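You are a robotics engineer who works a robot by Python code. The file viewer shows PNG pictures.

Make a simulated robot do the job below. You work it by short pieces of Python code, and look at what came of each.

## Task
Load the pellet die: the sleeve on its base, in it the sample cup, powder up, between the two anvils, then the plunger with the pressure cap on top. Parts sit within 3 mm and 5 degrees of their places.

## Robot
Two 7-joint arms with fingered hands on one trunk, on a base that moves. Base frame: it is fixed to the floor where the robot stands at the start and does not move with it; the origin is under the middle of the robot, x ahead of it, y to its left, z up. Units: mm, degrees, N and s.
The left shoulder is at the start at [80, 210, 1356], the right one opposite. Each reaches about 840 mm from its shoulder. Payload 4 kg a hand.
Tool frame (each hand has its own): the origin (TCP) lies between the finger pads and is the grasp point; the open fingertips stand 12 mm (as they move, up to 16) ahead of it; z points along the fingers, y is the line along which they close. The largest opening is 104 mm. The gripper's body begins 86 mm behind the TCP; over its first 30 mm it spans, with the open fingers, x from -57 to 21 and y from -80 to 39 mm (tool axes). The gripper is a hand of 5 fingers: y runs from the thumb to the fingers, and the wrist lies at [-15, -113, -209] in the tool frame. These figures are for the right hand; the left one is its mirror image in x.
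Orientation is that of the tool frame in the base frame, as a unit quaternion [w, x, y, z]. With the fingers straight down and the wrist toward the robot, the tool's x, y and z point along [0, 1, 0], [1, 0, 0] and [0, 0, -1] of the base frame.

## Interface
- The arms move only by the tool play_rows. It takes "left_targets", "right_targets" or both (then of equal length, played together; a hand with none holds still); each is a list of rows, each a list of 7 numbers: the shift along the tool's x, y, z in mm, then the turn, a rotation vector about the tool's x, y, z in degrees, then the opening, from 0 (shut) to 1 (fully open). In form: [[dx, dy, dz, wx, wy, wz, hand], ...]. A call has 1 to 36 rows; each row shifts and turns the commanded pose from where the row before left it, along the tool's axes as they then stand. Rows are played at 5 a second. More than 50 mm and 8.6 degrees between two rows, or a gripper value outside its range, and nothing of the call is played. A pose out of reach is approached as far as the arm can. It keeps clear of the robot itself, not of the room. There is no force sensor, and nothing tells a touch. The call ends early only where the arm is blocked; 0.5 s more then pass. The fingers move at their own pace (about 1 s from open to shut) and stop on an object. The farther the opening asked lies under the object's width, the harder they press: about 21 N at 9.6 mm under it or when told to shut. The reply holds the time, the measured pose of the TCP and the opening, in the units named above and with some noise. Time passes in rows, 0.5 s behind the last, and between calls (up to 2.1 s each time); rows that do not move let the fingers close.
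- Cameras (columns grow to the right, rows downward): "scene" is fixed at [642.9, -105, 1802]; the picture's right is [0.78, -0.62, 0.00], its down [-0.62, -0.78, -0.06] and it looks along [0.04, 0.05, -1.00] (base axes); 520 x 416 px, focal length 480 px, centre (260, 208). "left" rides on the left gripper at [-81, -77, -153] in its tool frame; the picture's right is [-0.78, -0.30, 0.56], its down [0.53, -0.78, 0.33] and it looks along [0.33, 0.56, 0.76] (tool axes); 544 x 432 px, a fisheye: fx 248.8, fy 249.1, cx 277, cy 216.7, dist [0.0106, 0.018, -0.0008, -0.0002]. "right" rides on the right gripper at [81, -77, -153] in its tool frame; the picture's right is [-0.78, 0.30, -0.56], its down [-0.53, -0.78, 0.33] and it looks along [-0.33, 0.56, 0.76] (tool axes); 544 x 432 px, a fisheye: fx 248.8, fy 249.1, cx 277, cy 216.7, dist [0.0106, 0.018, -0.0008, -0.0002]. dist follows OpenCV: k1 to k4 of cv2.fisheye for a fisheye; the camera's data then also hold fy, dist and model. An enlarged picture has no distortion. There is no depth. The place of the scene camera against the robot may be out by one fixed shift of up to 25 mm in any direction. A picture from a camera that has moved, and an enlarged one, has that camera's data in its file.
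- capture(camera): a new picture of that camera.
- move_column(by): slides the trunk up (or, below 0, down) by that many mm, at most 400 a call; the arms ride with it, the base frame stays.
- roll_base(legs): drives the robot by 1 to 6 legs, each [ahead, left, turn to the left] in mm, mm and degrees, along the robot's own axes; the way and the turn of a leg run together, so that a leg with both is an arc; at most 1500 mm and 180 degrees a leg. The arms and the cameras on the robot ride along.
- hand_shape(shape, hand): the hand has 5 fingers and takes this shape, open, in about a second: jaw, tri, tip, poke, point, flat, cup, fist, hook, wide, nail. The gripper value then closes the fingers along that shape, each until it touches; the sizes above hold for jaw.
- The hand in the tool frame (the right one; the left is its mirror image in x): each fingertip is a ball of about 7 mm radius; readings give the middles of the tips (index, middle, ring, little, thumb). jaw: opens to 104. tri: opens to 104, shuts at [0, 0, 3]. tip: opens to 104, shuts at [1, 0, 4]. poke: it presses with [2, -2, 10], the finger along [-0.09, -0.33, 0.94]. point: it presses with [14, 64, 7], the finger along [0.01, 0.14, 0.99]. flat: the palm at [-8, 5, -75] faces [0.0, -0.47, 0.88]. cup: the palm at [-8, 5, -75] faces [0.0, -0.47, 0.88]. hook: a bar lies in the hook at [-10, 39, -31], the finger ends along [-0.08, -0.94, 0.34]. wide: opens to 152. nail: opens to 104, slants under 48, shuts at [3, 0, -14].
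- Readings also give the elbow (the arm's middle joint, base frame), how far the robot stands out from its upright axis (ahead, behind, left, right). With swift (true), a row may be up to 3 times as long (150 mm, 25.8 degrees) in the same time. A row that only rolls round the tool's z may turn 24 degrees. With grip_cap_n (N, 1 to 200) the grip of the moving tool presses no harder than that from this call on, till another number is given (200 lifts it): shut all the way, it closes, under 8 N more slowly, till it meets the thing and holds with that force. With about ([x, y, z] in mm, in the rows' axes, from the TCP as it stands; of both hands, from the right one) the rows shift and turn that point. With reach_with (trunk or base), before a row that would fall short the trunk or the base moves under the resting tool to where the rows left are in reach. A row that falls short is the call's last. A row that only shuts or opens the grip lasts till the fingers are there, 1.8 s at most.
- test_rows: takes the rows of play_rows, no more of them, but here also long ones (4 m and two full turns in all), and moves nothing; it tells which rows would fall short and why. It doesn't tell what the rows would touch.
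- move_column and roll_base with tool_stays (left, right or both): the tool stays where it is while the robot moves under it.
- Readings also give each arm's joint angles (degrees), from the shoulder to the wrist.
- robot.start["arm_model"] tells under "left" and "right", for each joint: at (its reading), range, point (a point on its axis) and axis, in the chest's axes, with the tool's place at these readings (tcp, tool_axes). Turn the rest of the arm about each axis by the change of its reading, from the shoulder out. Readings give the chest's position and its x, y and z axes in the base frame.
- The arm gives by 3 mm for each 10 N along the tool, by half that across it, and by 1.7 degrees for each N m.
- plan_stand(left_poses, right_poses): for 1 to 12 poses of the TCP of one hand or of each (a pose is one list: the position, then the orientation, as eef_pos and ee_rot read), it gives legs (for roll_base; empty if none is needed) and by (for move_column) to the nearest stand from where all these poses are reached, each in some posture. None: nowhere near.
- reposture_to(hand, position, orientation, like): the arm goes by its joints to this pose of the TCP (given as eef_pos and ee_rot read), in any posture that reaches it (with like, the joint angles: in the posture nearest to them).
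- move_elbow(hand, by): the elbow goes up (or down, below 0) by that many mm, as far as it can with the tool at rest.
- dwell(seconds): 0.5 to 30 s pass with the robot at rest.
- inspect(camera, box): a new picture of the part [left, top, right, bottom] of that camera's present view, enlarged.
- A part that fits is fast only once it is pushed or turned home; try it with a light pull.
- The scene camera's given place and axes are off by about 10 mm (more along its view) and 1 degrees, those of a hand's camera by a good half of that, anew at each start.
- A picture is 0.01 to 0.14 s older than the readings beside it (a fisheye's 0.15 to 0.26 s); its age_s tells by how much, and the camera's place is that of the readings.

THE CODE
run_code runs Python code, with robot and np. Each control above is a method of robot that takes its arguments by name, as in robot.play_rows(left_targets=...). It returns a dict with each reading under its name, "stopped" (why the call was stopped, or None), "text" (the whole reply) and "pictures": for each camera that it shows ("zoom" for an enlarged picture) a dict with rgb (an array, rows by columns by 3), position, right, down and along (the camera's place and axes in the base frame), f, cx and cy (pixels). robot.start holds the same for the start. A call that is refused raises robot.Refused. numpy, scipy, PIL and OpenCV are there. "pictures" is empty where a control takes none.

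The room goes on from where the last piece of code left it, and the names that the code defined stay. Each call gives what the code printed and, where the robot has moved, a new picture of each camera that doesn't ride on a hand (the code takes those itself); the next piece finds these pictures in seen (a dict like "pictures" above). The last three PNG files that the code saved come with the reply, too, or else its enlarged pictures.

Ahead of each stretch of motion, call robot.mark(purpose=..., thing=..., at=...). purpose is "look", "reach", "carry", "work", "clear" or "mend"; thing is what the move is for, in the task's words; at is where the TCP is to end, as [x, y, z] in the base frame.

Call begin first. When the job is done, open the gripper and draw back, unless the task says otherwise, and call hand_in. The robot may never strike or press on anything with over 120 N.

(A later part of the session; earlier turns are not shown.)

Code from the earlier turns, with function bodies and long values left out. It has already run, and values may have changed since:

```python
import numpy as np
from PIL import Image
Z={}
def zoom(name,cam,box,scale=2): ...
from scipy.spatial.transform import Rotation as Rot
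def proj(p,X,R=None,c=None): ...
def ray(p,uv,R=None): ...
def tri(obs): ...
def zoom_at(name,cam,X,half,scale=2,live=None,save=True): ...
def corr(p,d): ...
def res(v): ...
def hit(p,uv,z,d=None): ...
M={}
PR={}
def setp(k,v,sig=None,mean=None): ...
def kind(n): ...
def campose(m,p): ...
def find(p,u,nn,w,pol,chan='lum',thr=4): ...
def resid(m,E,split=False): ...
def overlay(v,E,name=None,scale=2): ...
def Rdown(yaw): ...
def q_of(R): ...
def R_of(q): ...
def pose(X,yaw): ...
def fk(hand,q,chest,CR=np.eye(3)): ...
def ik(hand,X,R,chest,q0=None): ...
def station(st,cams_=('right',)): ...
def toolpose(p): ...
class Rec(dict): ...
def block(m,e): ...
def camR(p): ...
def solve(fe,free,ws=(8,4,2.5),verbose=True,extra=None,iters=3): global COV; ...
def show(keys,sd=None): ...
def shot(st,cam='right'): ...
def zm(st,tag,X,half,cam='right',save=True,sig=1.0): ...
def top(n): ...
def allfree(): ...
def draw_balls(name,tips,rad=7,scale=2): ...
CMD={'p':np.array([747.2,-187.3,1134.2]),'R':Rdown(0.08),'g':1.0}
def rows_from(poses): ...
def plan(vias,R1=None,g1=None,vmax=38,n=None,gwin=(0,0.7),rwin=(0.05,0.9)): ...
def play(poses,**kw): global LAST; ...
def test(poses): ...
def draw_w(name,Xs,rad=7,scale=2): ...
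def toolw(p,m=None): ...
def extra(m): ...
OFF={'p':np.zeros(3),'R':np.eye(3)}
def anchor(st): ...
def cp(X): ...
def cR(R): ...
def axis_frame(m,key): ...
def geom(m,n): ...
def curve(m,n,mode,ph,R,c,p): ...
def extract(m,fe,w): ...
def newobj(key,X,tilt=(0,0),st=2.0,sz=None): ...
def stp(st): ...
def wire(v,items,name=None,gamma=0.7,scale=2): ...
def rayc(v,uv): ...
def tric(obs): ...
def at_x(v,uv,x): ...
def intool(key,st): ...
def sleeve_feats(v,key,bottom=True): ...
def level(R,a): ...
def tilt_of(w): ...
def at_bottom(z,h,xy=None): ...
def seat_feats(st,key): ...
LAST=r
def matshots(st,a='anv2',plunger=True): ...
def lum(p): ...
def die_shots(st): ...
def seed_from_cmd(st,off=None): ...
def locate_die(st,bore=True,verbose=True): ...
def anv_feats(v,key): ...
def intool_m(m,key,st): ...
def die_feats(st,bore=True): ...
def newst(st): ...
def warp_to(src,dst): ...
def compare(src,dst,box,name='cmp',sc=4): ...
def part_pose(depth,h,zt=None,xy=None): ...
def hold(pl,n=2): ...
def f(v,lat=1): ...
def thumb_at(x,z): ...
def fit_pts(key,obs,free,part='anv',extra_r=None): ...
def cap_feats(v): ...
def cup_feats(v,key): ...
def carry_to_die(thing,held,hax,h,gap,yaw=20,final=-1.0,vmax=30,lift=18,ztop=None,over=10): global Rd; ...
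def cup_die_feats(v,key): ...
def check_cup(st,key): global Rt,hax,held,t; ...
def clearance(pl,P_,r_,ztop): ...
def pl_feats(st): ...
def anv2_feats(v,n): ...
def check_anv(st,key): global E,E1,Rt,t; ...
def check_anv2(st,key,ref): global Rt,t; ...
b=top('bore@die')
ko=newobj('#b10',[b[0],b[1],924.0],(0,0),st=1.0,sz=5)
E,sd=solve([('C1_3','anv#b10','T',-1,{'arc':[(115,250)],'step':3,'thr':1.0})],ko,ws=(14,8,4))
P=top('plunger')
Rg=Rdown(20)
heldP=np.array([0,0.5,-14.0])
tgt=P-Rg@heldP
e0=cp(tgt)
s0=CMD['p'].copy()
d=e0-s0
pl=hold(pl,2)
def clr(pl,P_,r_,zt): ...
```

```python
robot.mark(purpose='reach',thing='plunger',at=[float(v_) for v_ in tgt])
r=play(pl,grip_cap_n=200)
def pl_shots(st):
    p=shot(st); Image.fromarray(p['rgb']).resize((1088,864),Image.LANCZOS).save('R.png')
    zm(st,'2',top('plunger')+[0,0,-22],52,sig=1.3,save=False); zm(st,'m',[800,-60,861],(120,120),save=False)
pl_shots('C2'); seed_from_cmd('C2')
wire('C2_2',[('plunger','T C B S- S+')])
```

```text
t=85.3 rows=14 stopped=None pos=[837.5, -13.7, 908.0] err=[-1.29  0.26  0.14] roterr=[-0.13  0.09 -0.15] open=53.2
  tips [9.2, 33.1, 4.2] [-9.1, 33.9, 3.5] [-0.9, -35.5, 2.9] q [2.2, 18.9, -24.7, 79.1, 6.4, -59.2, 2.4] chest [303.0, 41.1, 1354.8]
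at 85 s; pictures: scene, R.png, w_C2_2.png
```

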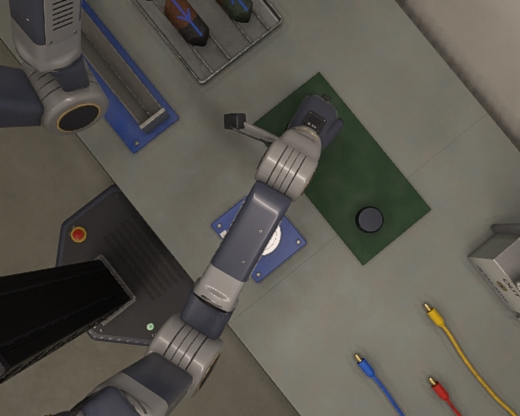

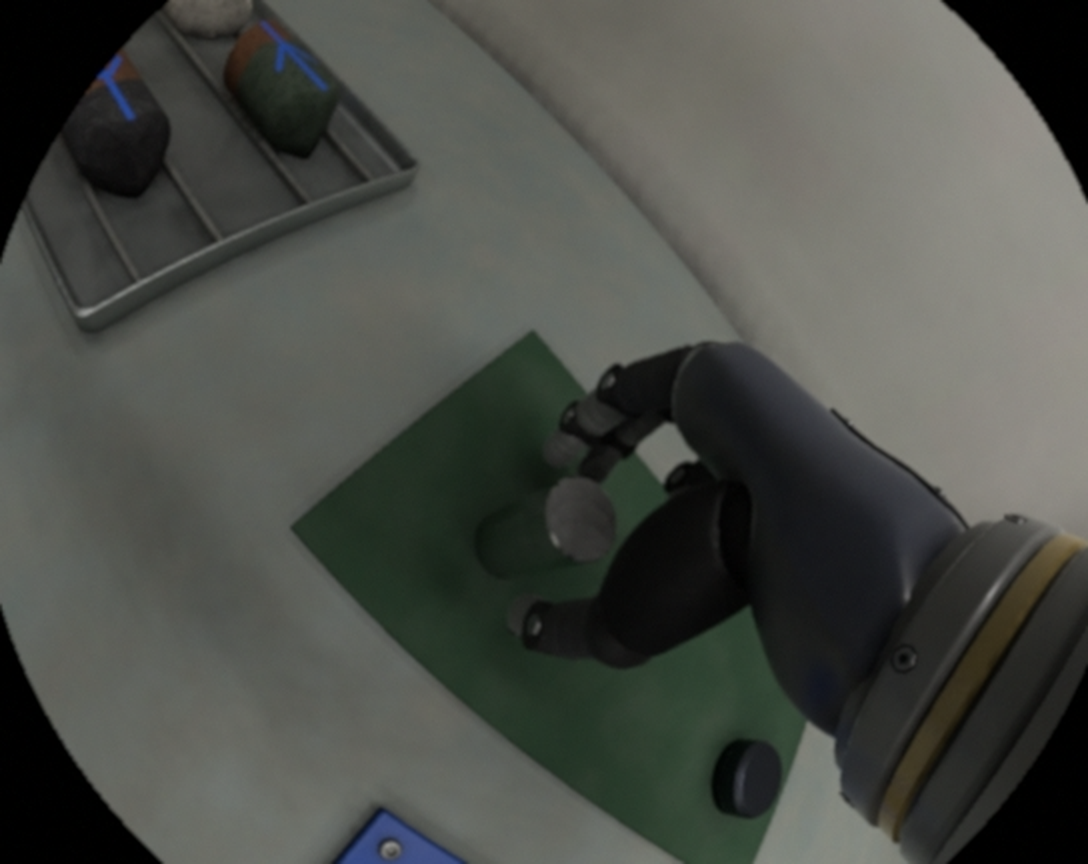

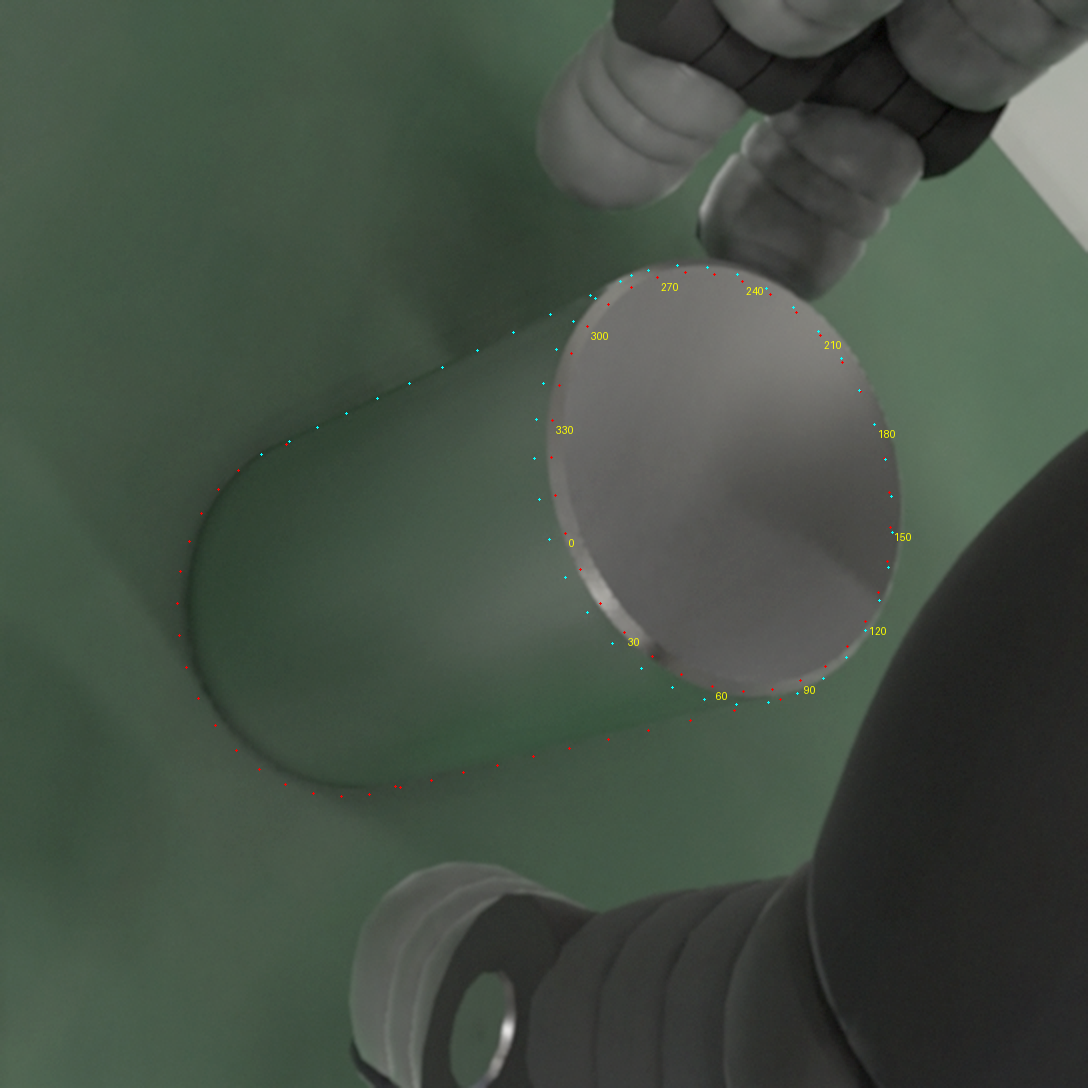

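```python
st='C2'; v='C2_2'
F=[(v,'plunger','H',-1,{'arc':[(95,215)],'step':4}),(v,'plunger','C',-1,{'arc':[(-85,85)],'step':4}),(v,'plunger','B',-1,{'arc':[(-50,60)],'step':4,'thr':1.0}),(st+'_m','mat','DC',0,{'n':40,'span':(0.25,0.97)})]
E,sd=solve(F[:2]+F[3:],stp(st),ws=(14,8,4,3)); anchor(st); print(sd)
Rt,t=toolw(Z[st]); print('plunger top in tool',Rt.T@(top('plunger')-t),'axis',Rt.T@[0,0,1.])
overlay(v,E)
```

```text
C2_2:plunger:H n=14 -0.23/0.19 | C2_2:plunger:C n=41 -0.12/0.24 | C2_m:mat:DC n=24 -0.09/0.10 | 
tool [836.2  -12.16 907.25] offset [-2.59  1.8  -0.61] rot [-0.3  -0.08 -0.09]
{'C2.0': np.float64(0.1692936863358626), 'C2.1': np.float64(0.07992188045326061), 'C2.2': np.float64(0.2485499625342021), 'C2.3': np.float64(0.09964132409365635), 'C2.4': np.float64(0.13842900394171895), 'C2.5': np.float64(0.131459751470317)}
plunger top in tool [ -0.14   1.1  -14.91] axis [-0.  0. -1.]
at 85 s; pictures: ov_C2_2.png
```

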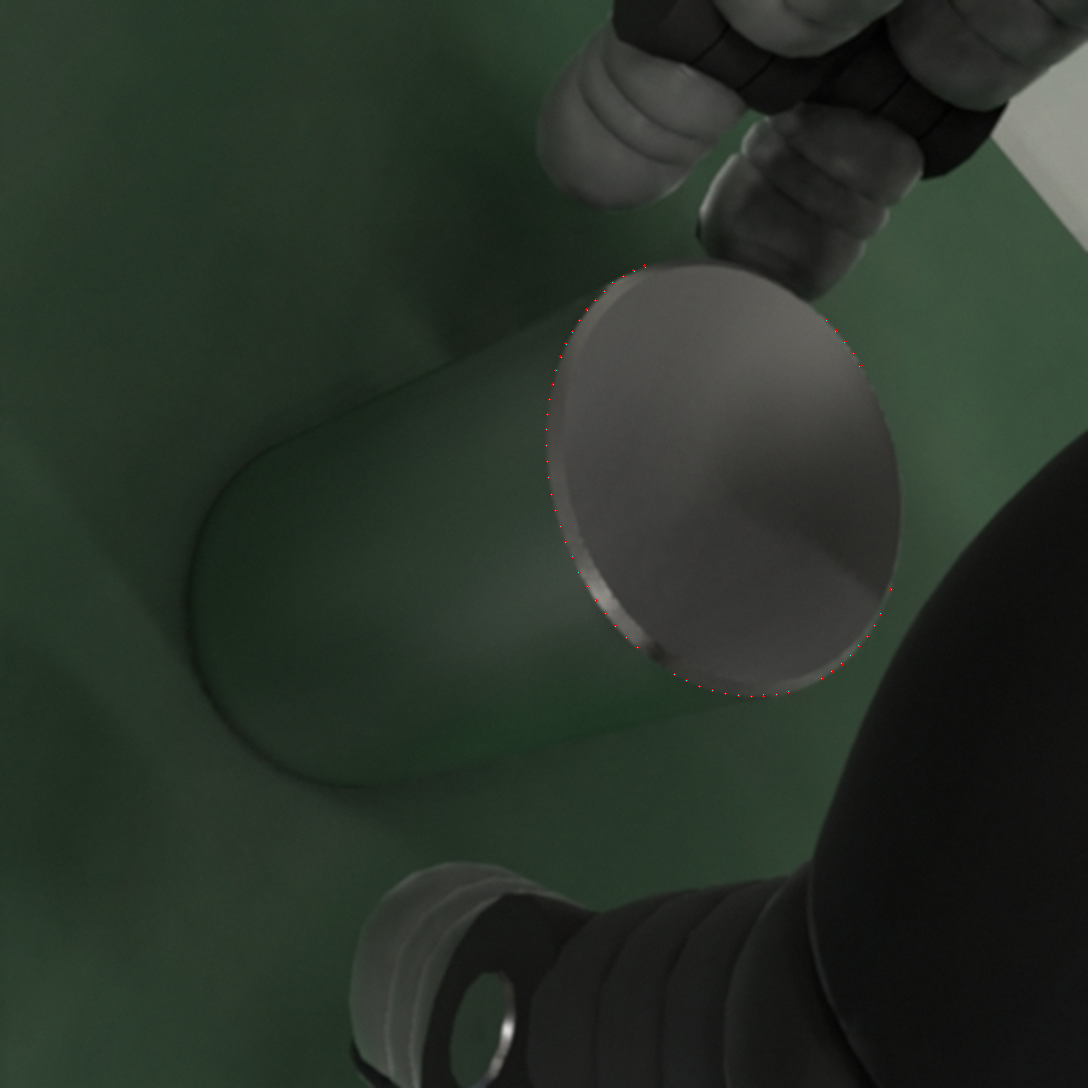

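```python
pl=[(CMD['p'].copy(),CMD['R'].copy(),0.0)]; r=play(hold(pl,3),grip_cap_n=200)
pl_shots('C3'); seed_from_cmd('C3')
wire('C3_2',[('plunger','T C B S- S+')])
compare('C2_2','C3_2',(70,110,480,420),sc=3)
```

```text
t=87.6 rows=4 stopped=None pos=[837.8, -13.3, 907.9] err=[-0.99  0.66  0.04] roterr=[-0.11 -0.07  0.1 ] open=23.9
  tips [8.9, 17.0, 3.5] [-9.6, 18.9, 3.9] [0.1, -21.3, 2.7] q [2.2, 18.9, -24.7, 79.0, 6.4, -59.1, 2.4] chest [303.0, 41.3, 1354.8]
at 88 s; pictures: scene, R.png, w_C3_2.png, cmp.png
```

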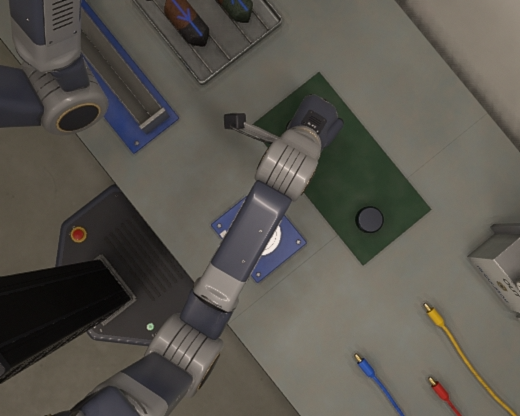

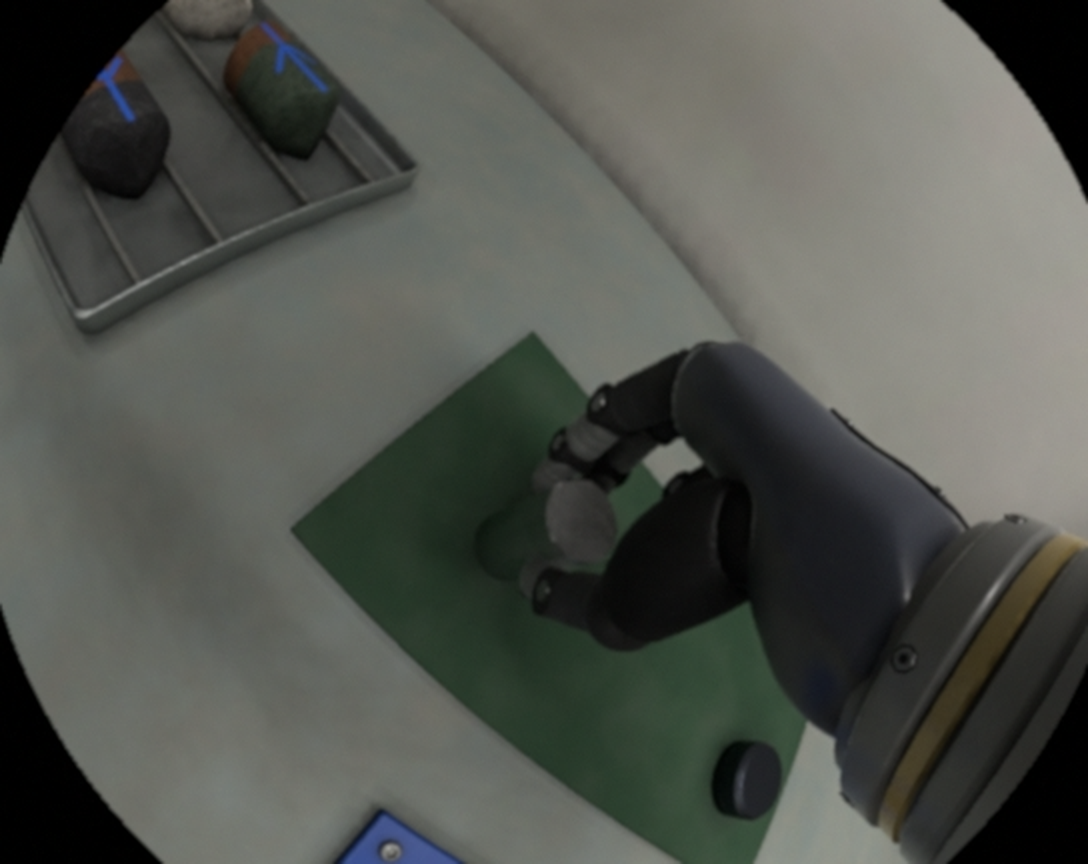

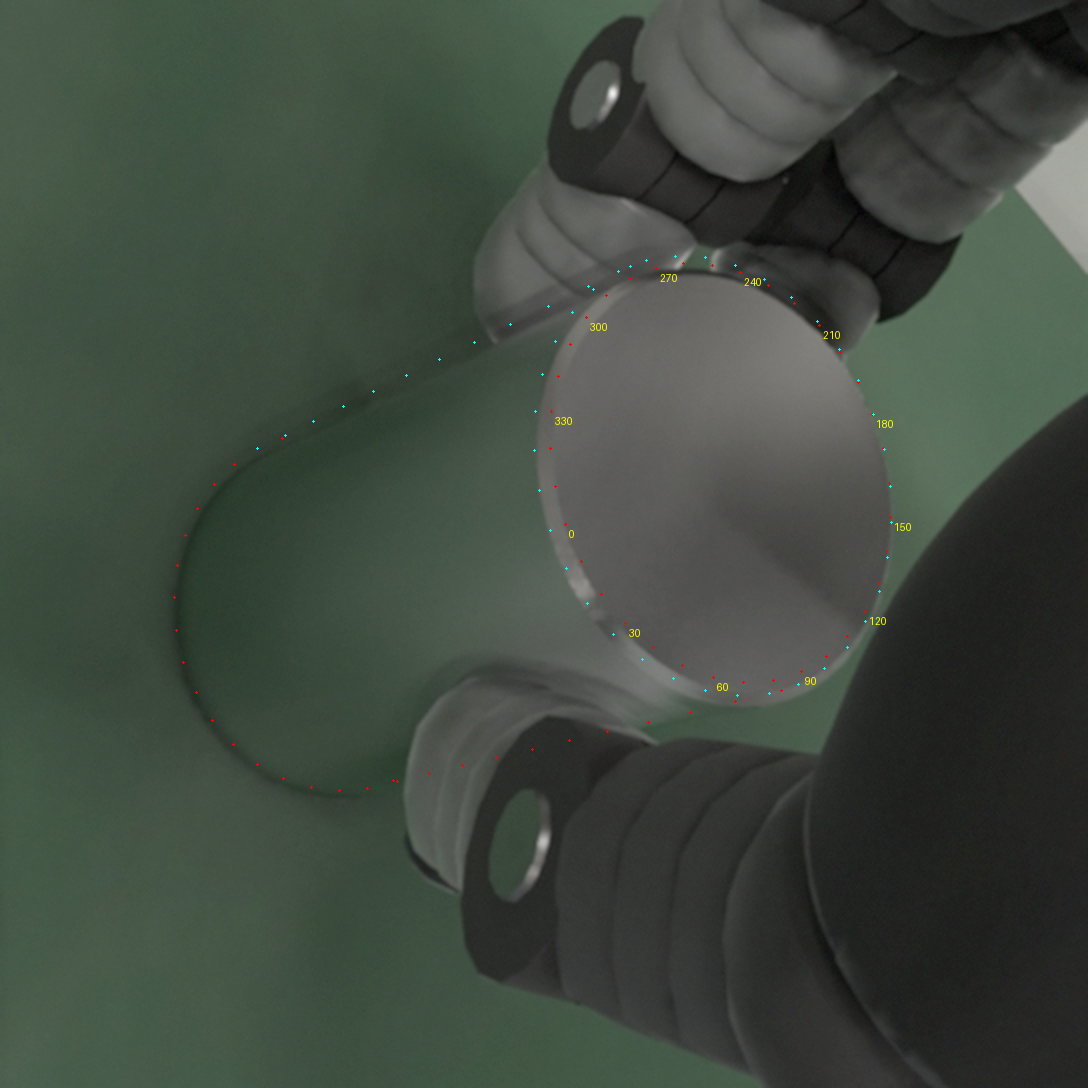

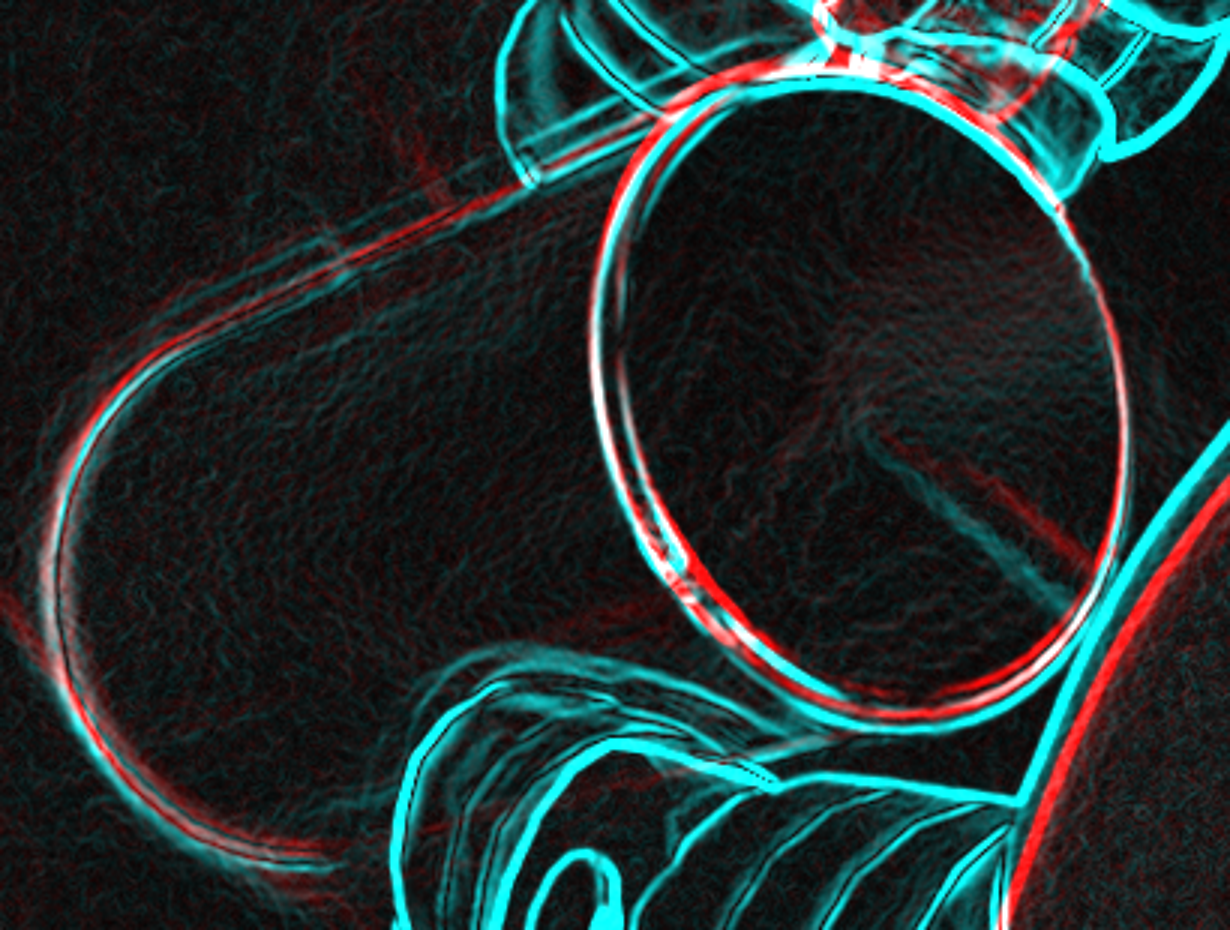

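```python
b=top('bore@die'); HB=M['plunger.h']
robot.mark(purpose='carry',thing='plunger',at=[float(b[0]),float(b[1]),float(923.5+HB-15)])
pl=hold(plan([CMD['p']+[0,0,16]],n=3),2); r=play(pl)
st='C4'; p=shot(st); Image.fromarray(p['rgb']).resize((1088,864),Image.LANCZOS).save('R.png')
zm(st,'2',top('plunger')+[0,0,-6],52,sig=1.3); zm(st,'m',[800,-60,861],(120,120),save=False); seed_from_cmd(st)
compare('C3_2','C4_2',(70,110,480,420),sc=3)
```

```text
t=88.7 rows=5 stopped=None pos=[838.4, -14.1, 924.0] err=[-0.39 -0.14  0.14] roterr=[-0.07  0.19  0.01] open=20.2
  tips [10.5, 18.3, 5.4] [-9.0, 18.0, 3.9] [0.5, -20.1, 3.6] q [2.1, 19.8, -24.5, 81.2, 6.5, -62.1, 2.7] chest [303.7, 39.9, 1355.2]
at 89 s; pictures: scene, R.png, C4_2.png, cmp.png
```

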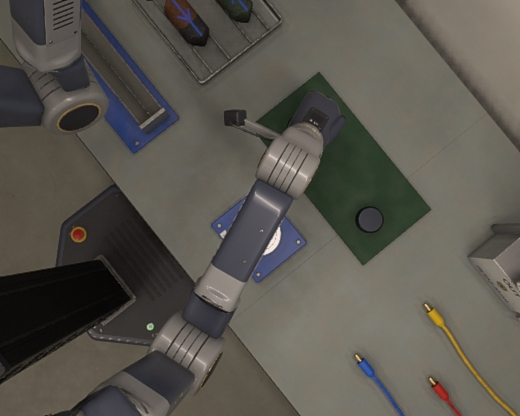

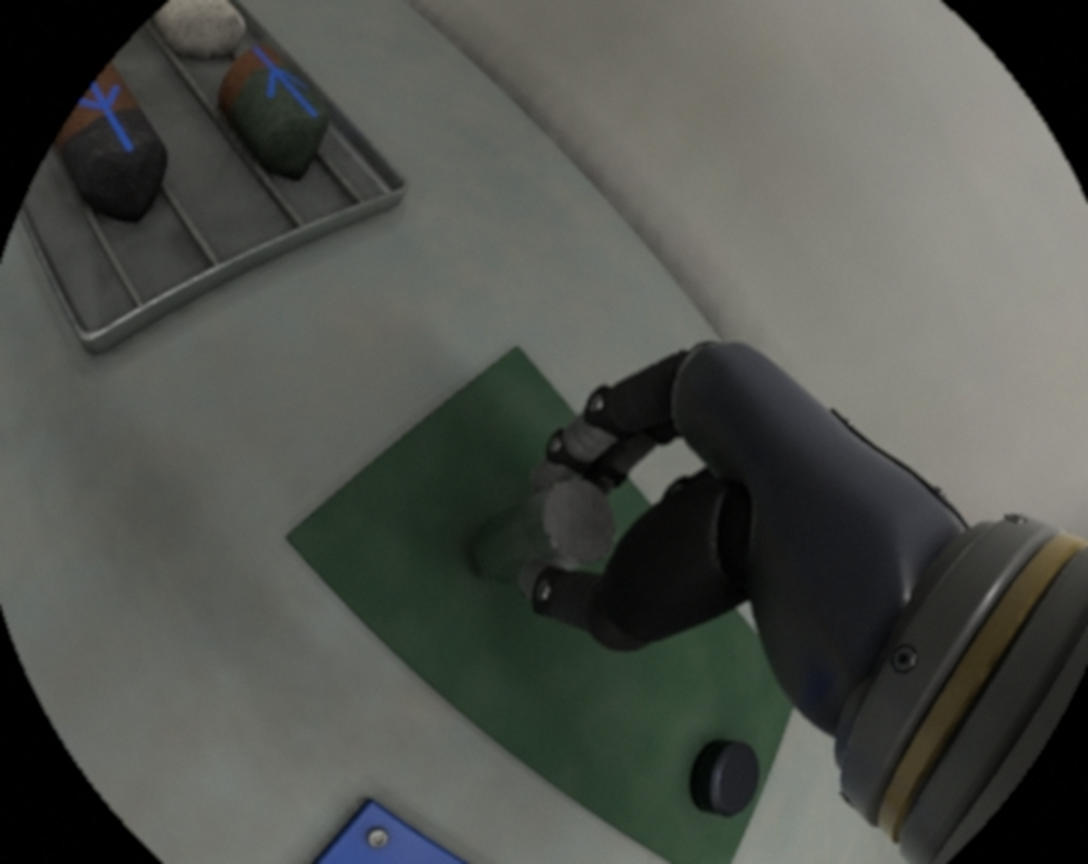

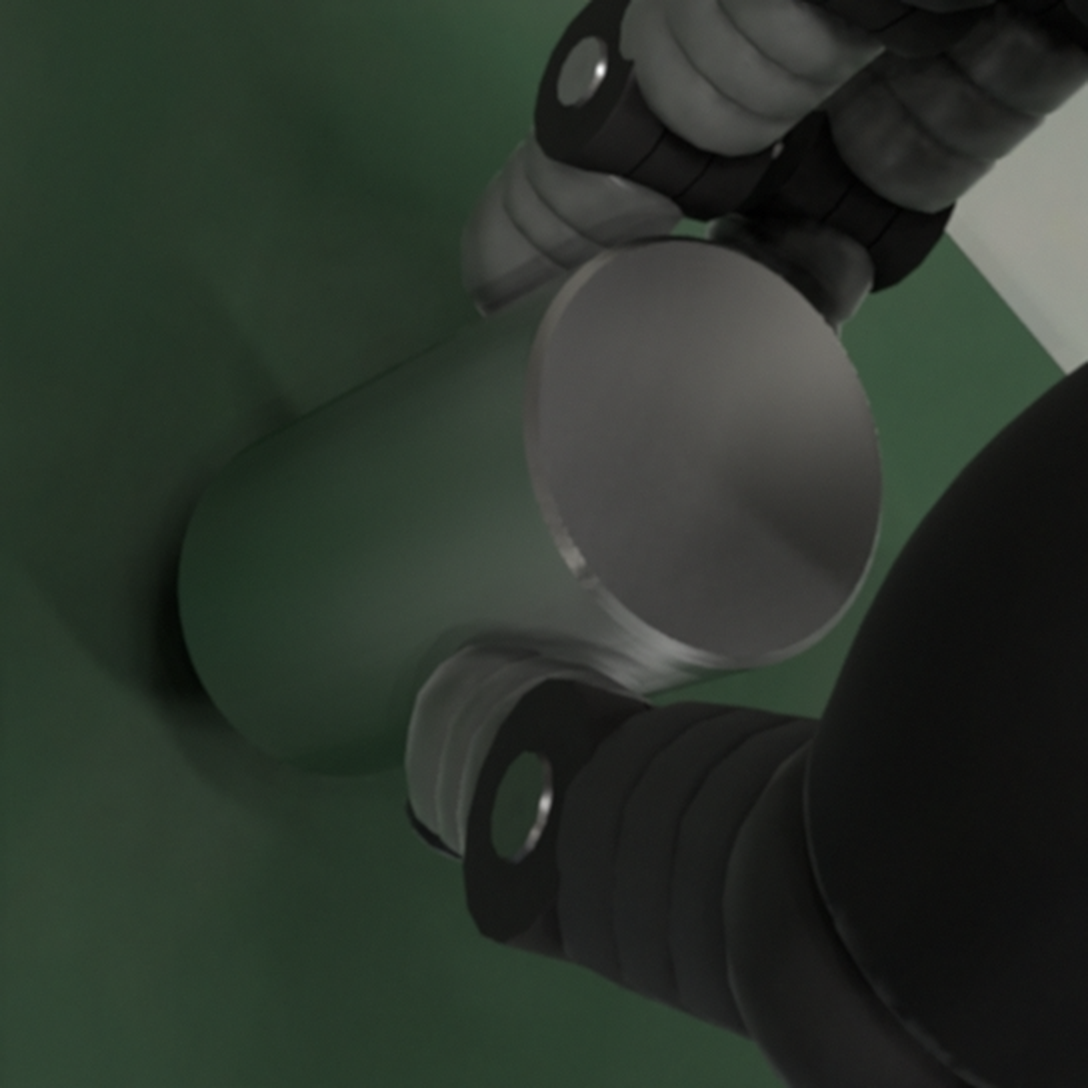

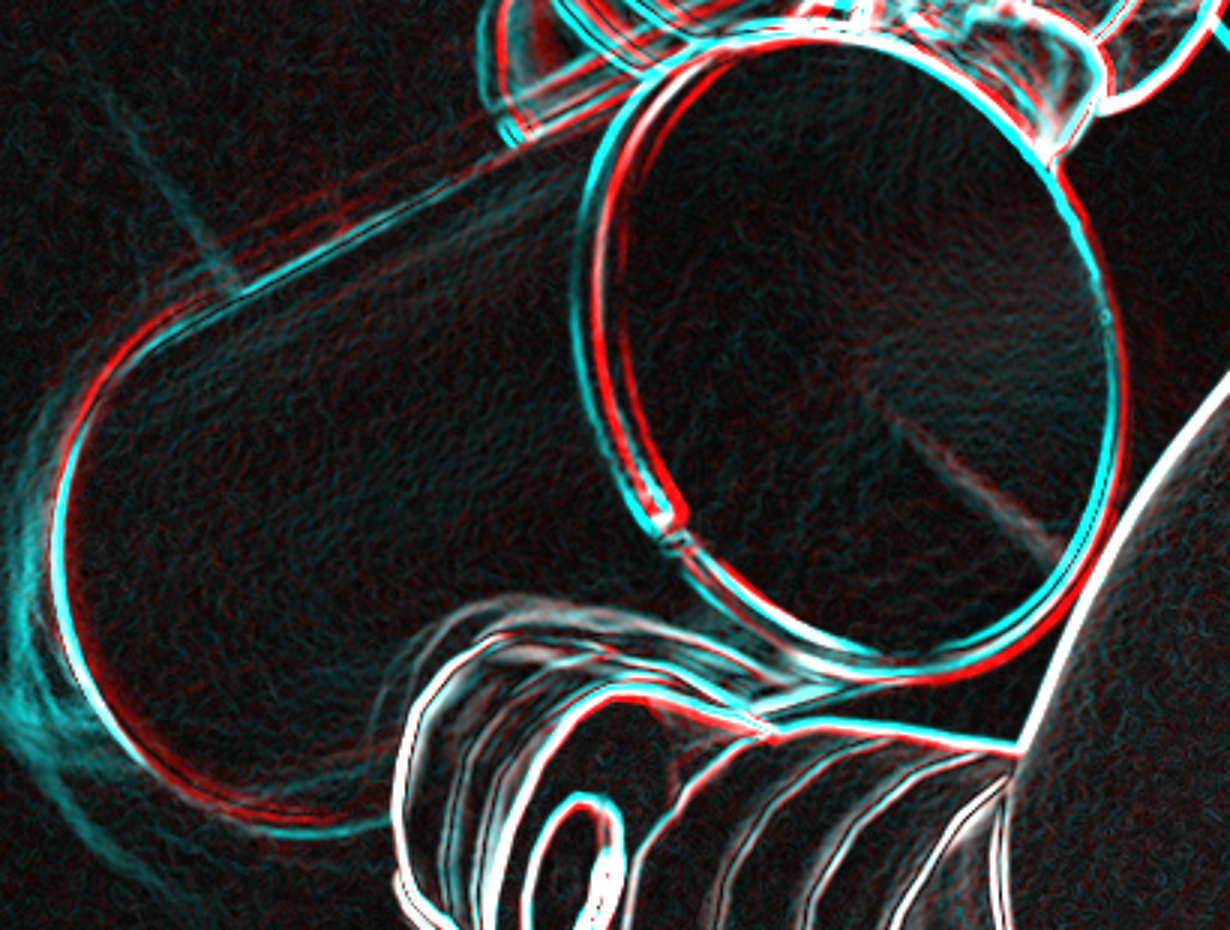

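```python
st='C4'; v='C4_2'
E,sd=solve([(st+'_m','mat','DC',0,{'n':40,'span':(0.25,0.97)})],stp(st),ws=(8,4,3))
Rt,t=toolw(Z[st]); held=np.array([0.3,0.8,-14.0]); hax=np.array([0,0,-1.])
ko=newobj('#p1',Rt@held+t,tilt_of(Rt@hax),st=4.0,sz=3); n='plunger#p1'
F=[(v,n,'H',-1,{'arc':[(95,200)],'step':4,'chan':'chr'}),(v,n,'H',-1,{'arc':[(95,200)],'step':4}),(v,n,'C',-1,{'arc':[(-85,0)],'step':4}),(v,n,'H',-1,{'arc':[(215,255)],'step':4}),(v,n,'B',-1,{'arc':[(-70,10)],'step':4,'thr':1.0}),(v,n,'S-',1,{'span':(0.5,0.95),'thr':0.8}),(v,n,'S+',1,{'span':(0.5,0.95),'thr':0.8})]
F=F[1:5]
E,sd=solve(F,ko,ws=(10,6,4,3)); print(intool('#p1',st),sd)
overlay(v,E)
st='C5'; p=shot(st); zm(st,'2',top('plunger')+[0,0,-6],52,sig=1.3,save=False)
compare('C4_2','C5_2',(70,110,480,420),sc=3)
wire('C4_2',[(n,'T C B S- S+')])
```

```text
C4_m:mat:DC n=27 -0.01/0.07 | 
C4_2:plunger#p1:H n=20 0.17/0.35 | C4_2:plunger#p1:C n=17 -0.07/0.16 | C4_2:plunger#p1:H n=9 -1.19/1.01 | C4_2:plunger#p1:B n=15 0.02/0.10 | 
(array([  0.  ,   0.73, -13.83]), array([ 0.03,  0.02, -1.  ])) {'#p1.x': np.float64(0.19685739176916026), '#p1.y': np.float64(0.094578126912352), '#p1.z': np.float64(0.251367501099116), '#p1.tx': np.float64(0.16518694959978), '#p1.ty': np.float64(0.21143539367319122)}
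at 89 s; pictures: ov_C4_2.png, cmp.png, w_C4_2.png
```

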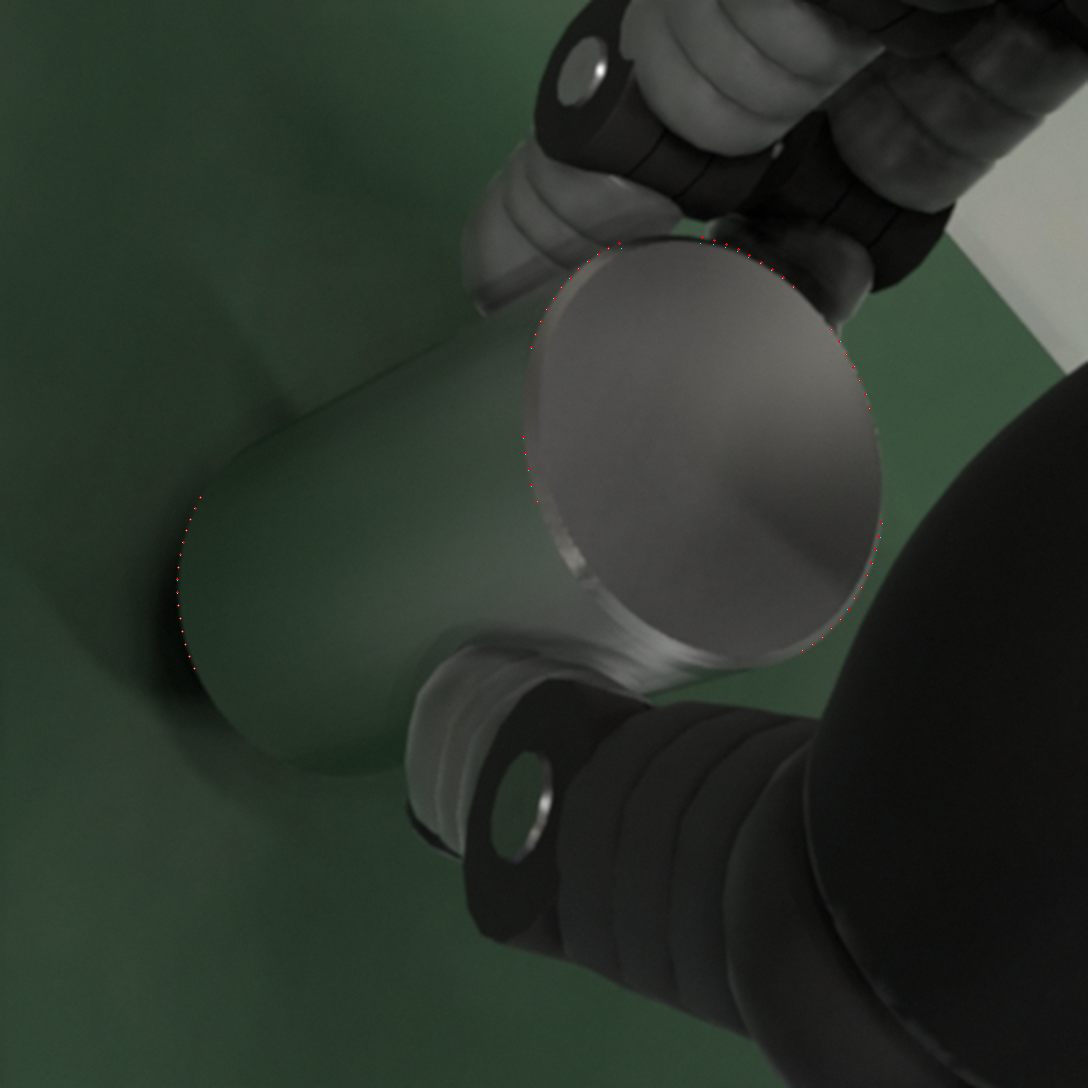

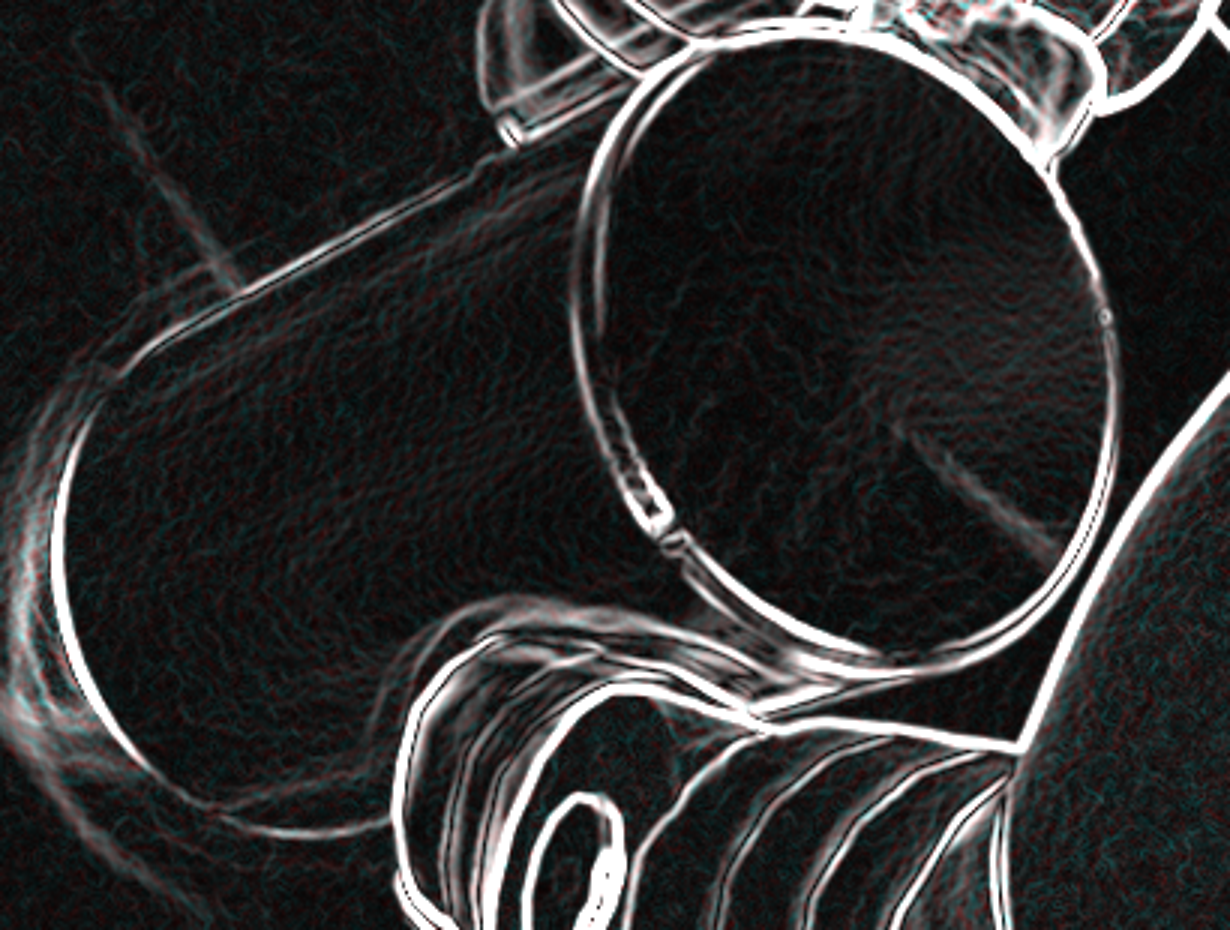

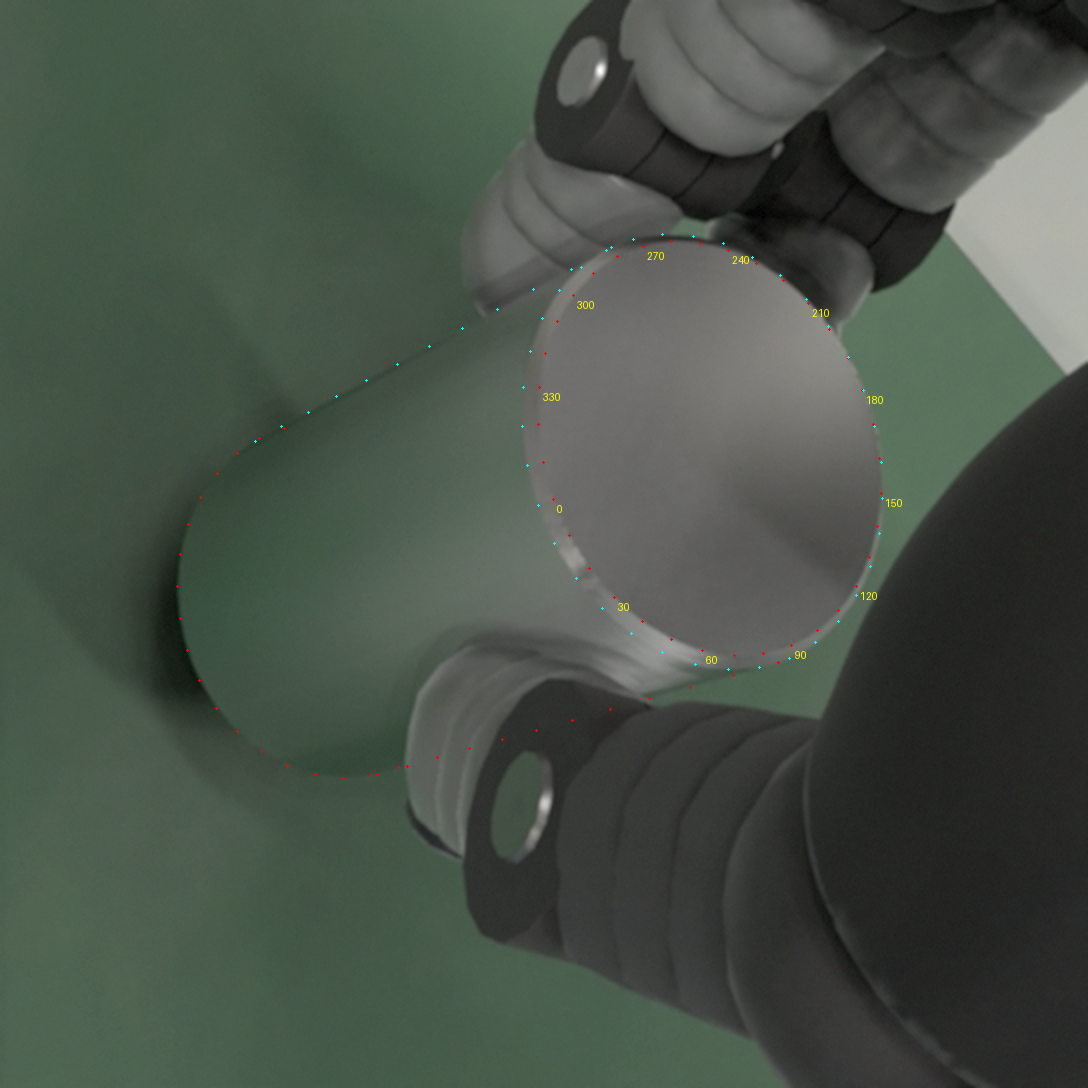

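```python
r=robot.dwell(seconds=1.0); print(r['right_opening'],r['right_fingertips'])
st='C5'; p=shot(st); zm(st,'2',top('plunger')+[0,0,-6],52,sig=1.3,save=False)
compare('C4_2','C5_2',(70,110,480,420),sc=3)
```

```text
19.8 [[11.1, 17.2, 4.7], [-9.0, 18.0, 3.9], [-24.7, -4.6, -64.9], [-36.6, -5.2, -70.3], [-1.3, -18.9, 3.0]]
at 90 s; pictures: scene, cmp.png
```

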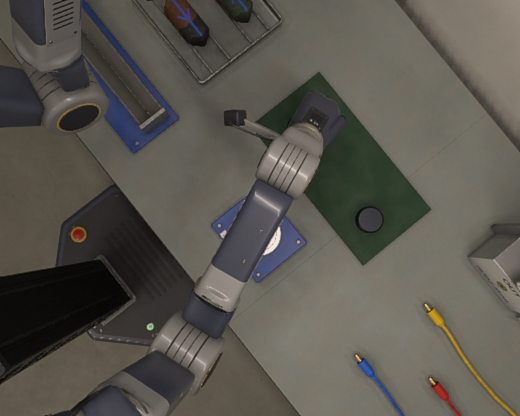

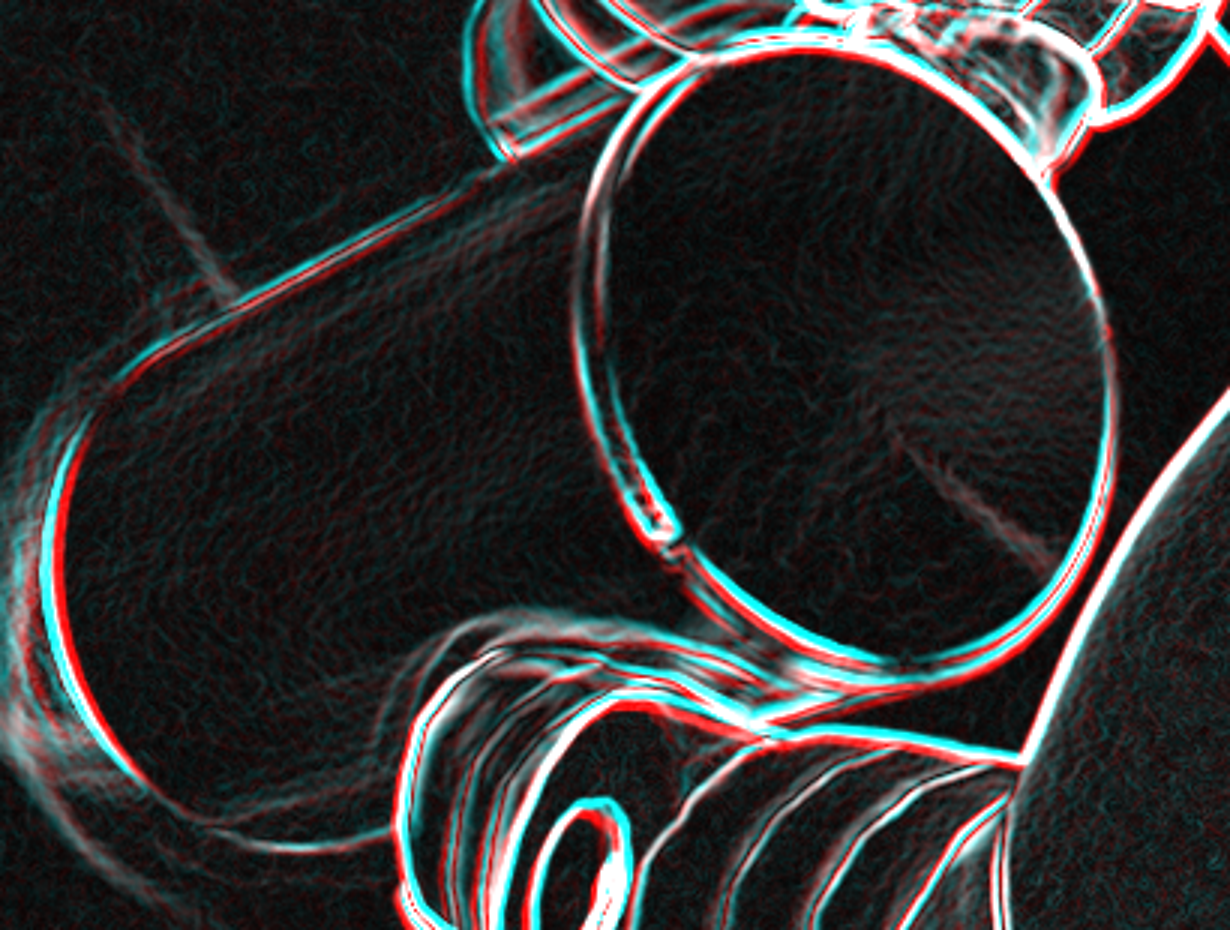

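```python
st='C5'; v='C5_2'; zm(st,'m',[800,-60,861],(120,120),save=False); seed_from_cmd(st)
E,sd=solve([(st+'_m','mat','DC',0,{'n':40,'span':(0.25,0.97)})],stp(st),ws=(8,4,3))
held,hax=intool('#p1','C4')
def plf(v,n): return [(v,n,'H',-1,{'arc':[(95,200)],'step':4}),(v,n,'C',-1,{'arc':[(-85,0)],'step':4}),(v,n,'T',-1,{'arc':[(215,255)],'step':4}),(v,n,'B',-1,{'arc':[(-70,10)],'step':4,'thr':1.0}),(v,n,'B',1,{'arc':[(45,75)],'step':3,'thr':0.6}),(v,n,'S+',1,{'span':(0.5,0.95),'thr':0.6}),(v,n,'S-',1,{'span':(0.5,0.95),'thr':0.6})]
for st,key in (('C4','#p1'),('C5','#p2')):
    Rt,t=toolw(Z[st]); ko=newobj(key,Rt@held+t,tilt_of(Rt@hax),st=4.0,sz=3)
    F=plf(st+'_2','plunger'+key); E,sd=solve(F[:6],ko,ws=(6,4,3)); a,b_=intool(key,st); print(st,a,np.degrees(b_[:2]),'bottom',a-b_*HB,'at tips',a-b_*17.5)
overlay(v,E)
```

```text
C5_m:mat:DC n=27 -0.01/0.08 | 
C4_2:plunger#p1:H n=20 0.02/0.21 | C4_2:plunger#p1:C n=16 0.01/0.11 | C4_2:plunger#p1:T n=10 0.03/0.18 | C4_2:plunger#p1:B n=15 -0.00/0.16 | C4_2:plunger#p1:B n=9 0.16/0.13 | C4_2:plunger#p1:S+ n=3 -1.03/0.69 | 
C4 [  0.09   0.69 -14.  ] [1.41 0.8 ] bottom [-1.4  -0.15 46.53] at tips [-0.34  0.45  3.49]
C5_2:plunger#p2:H n=21 -0.01/0.28 | C5_2:plunger#p2:C n=15 0.04/0.14 | C5_2:plunger#p2:T n=10 0.07/0.19 | C5_2:plunger#p2:B n=15 -0.02/0.17 | C5_2:plunger#p2:B n=8 0.01/0.21 | C5_2:plunger#p2:S+ n=6 -0.24/0.46 | 
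C5 [  0.14   1.14 -13.86] [0.77 1.38] bottom [-0.67 -0.31 46.67] at tips [-0.1   0.72  3.63]
at 90 s; pictures: ov_C5_2.png
```

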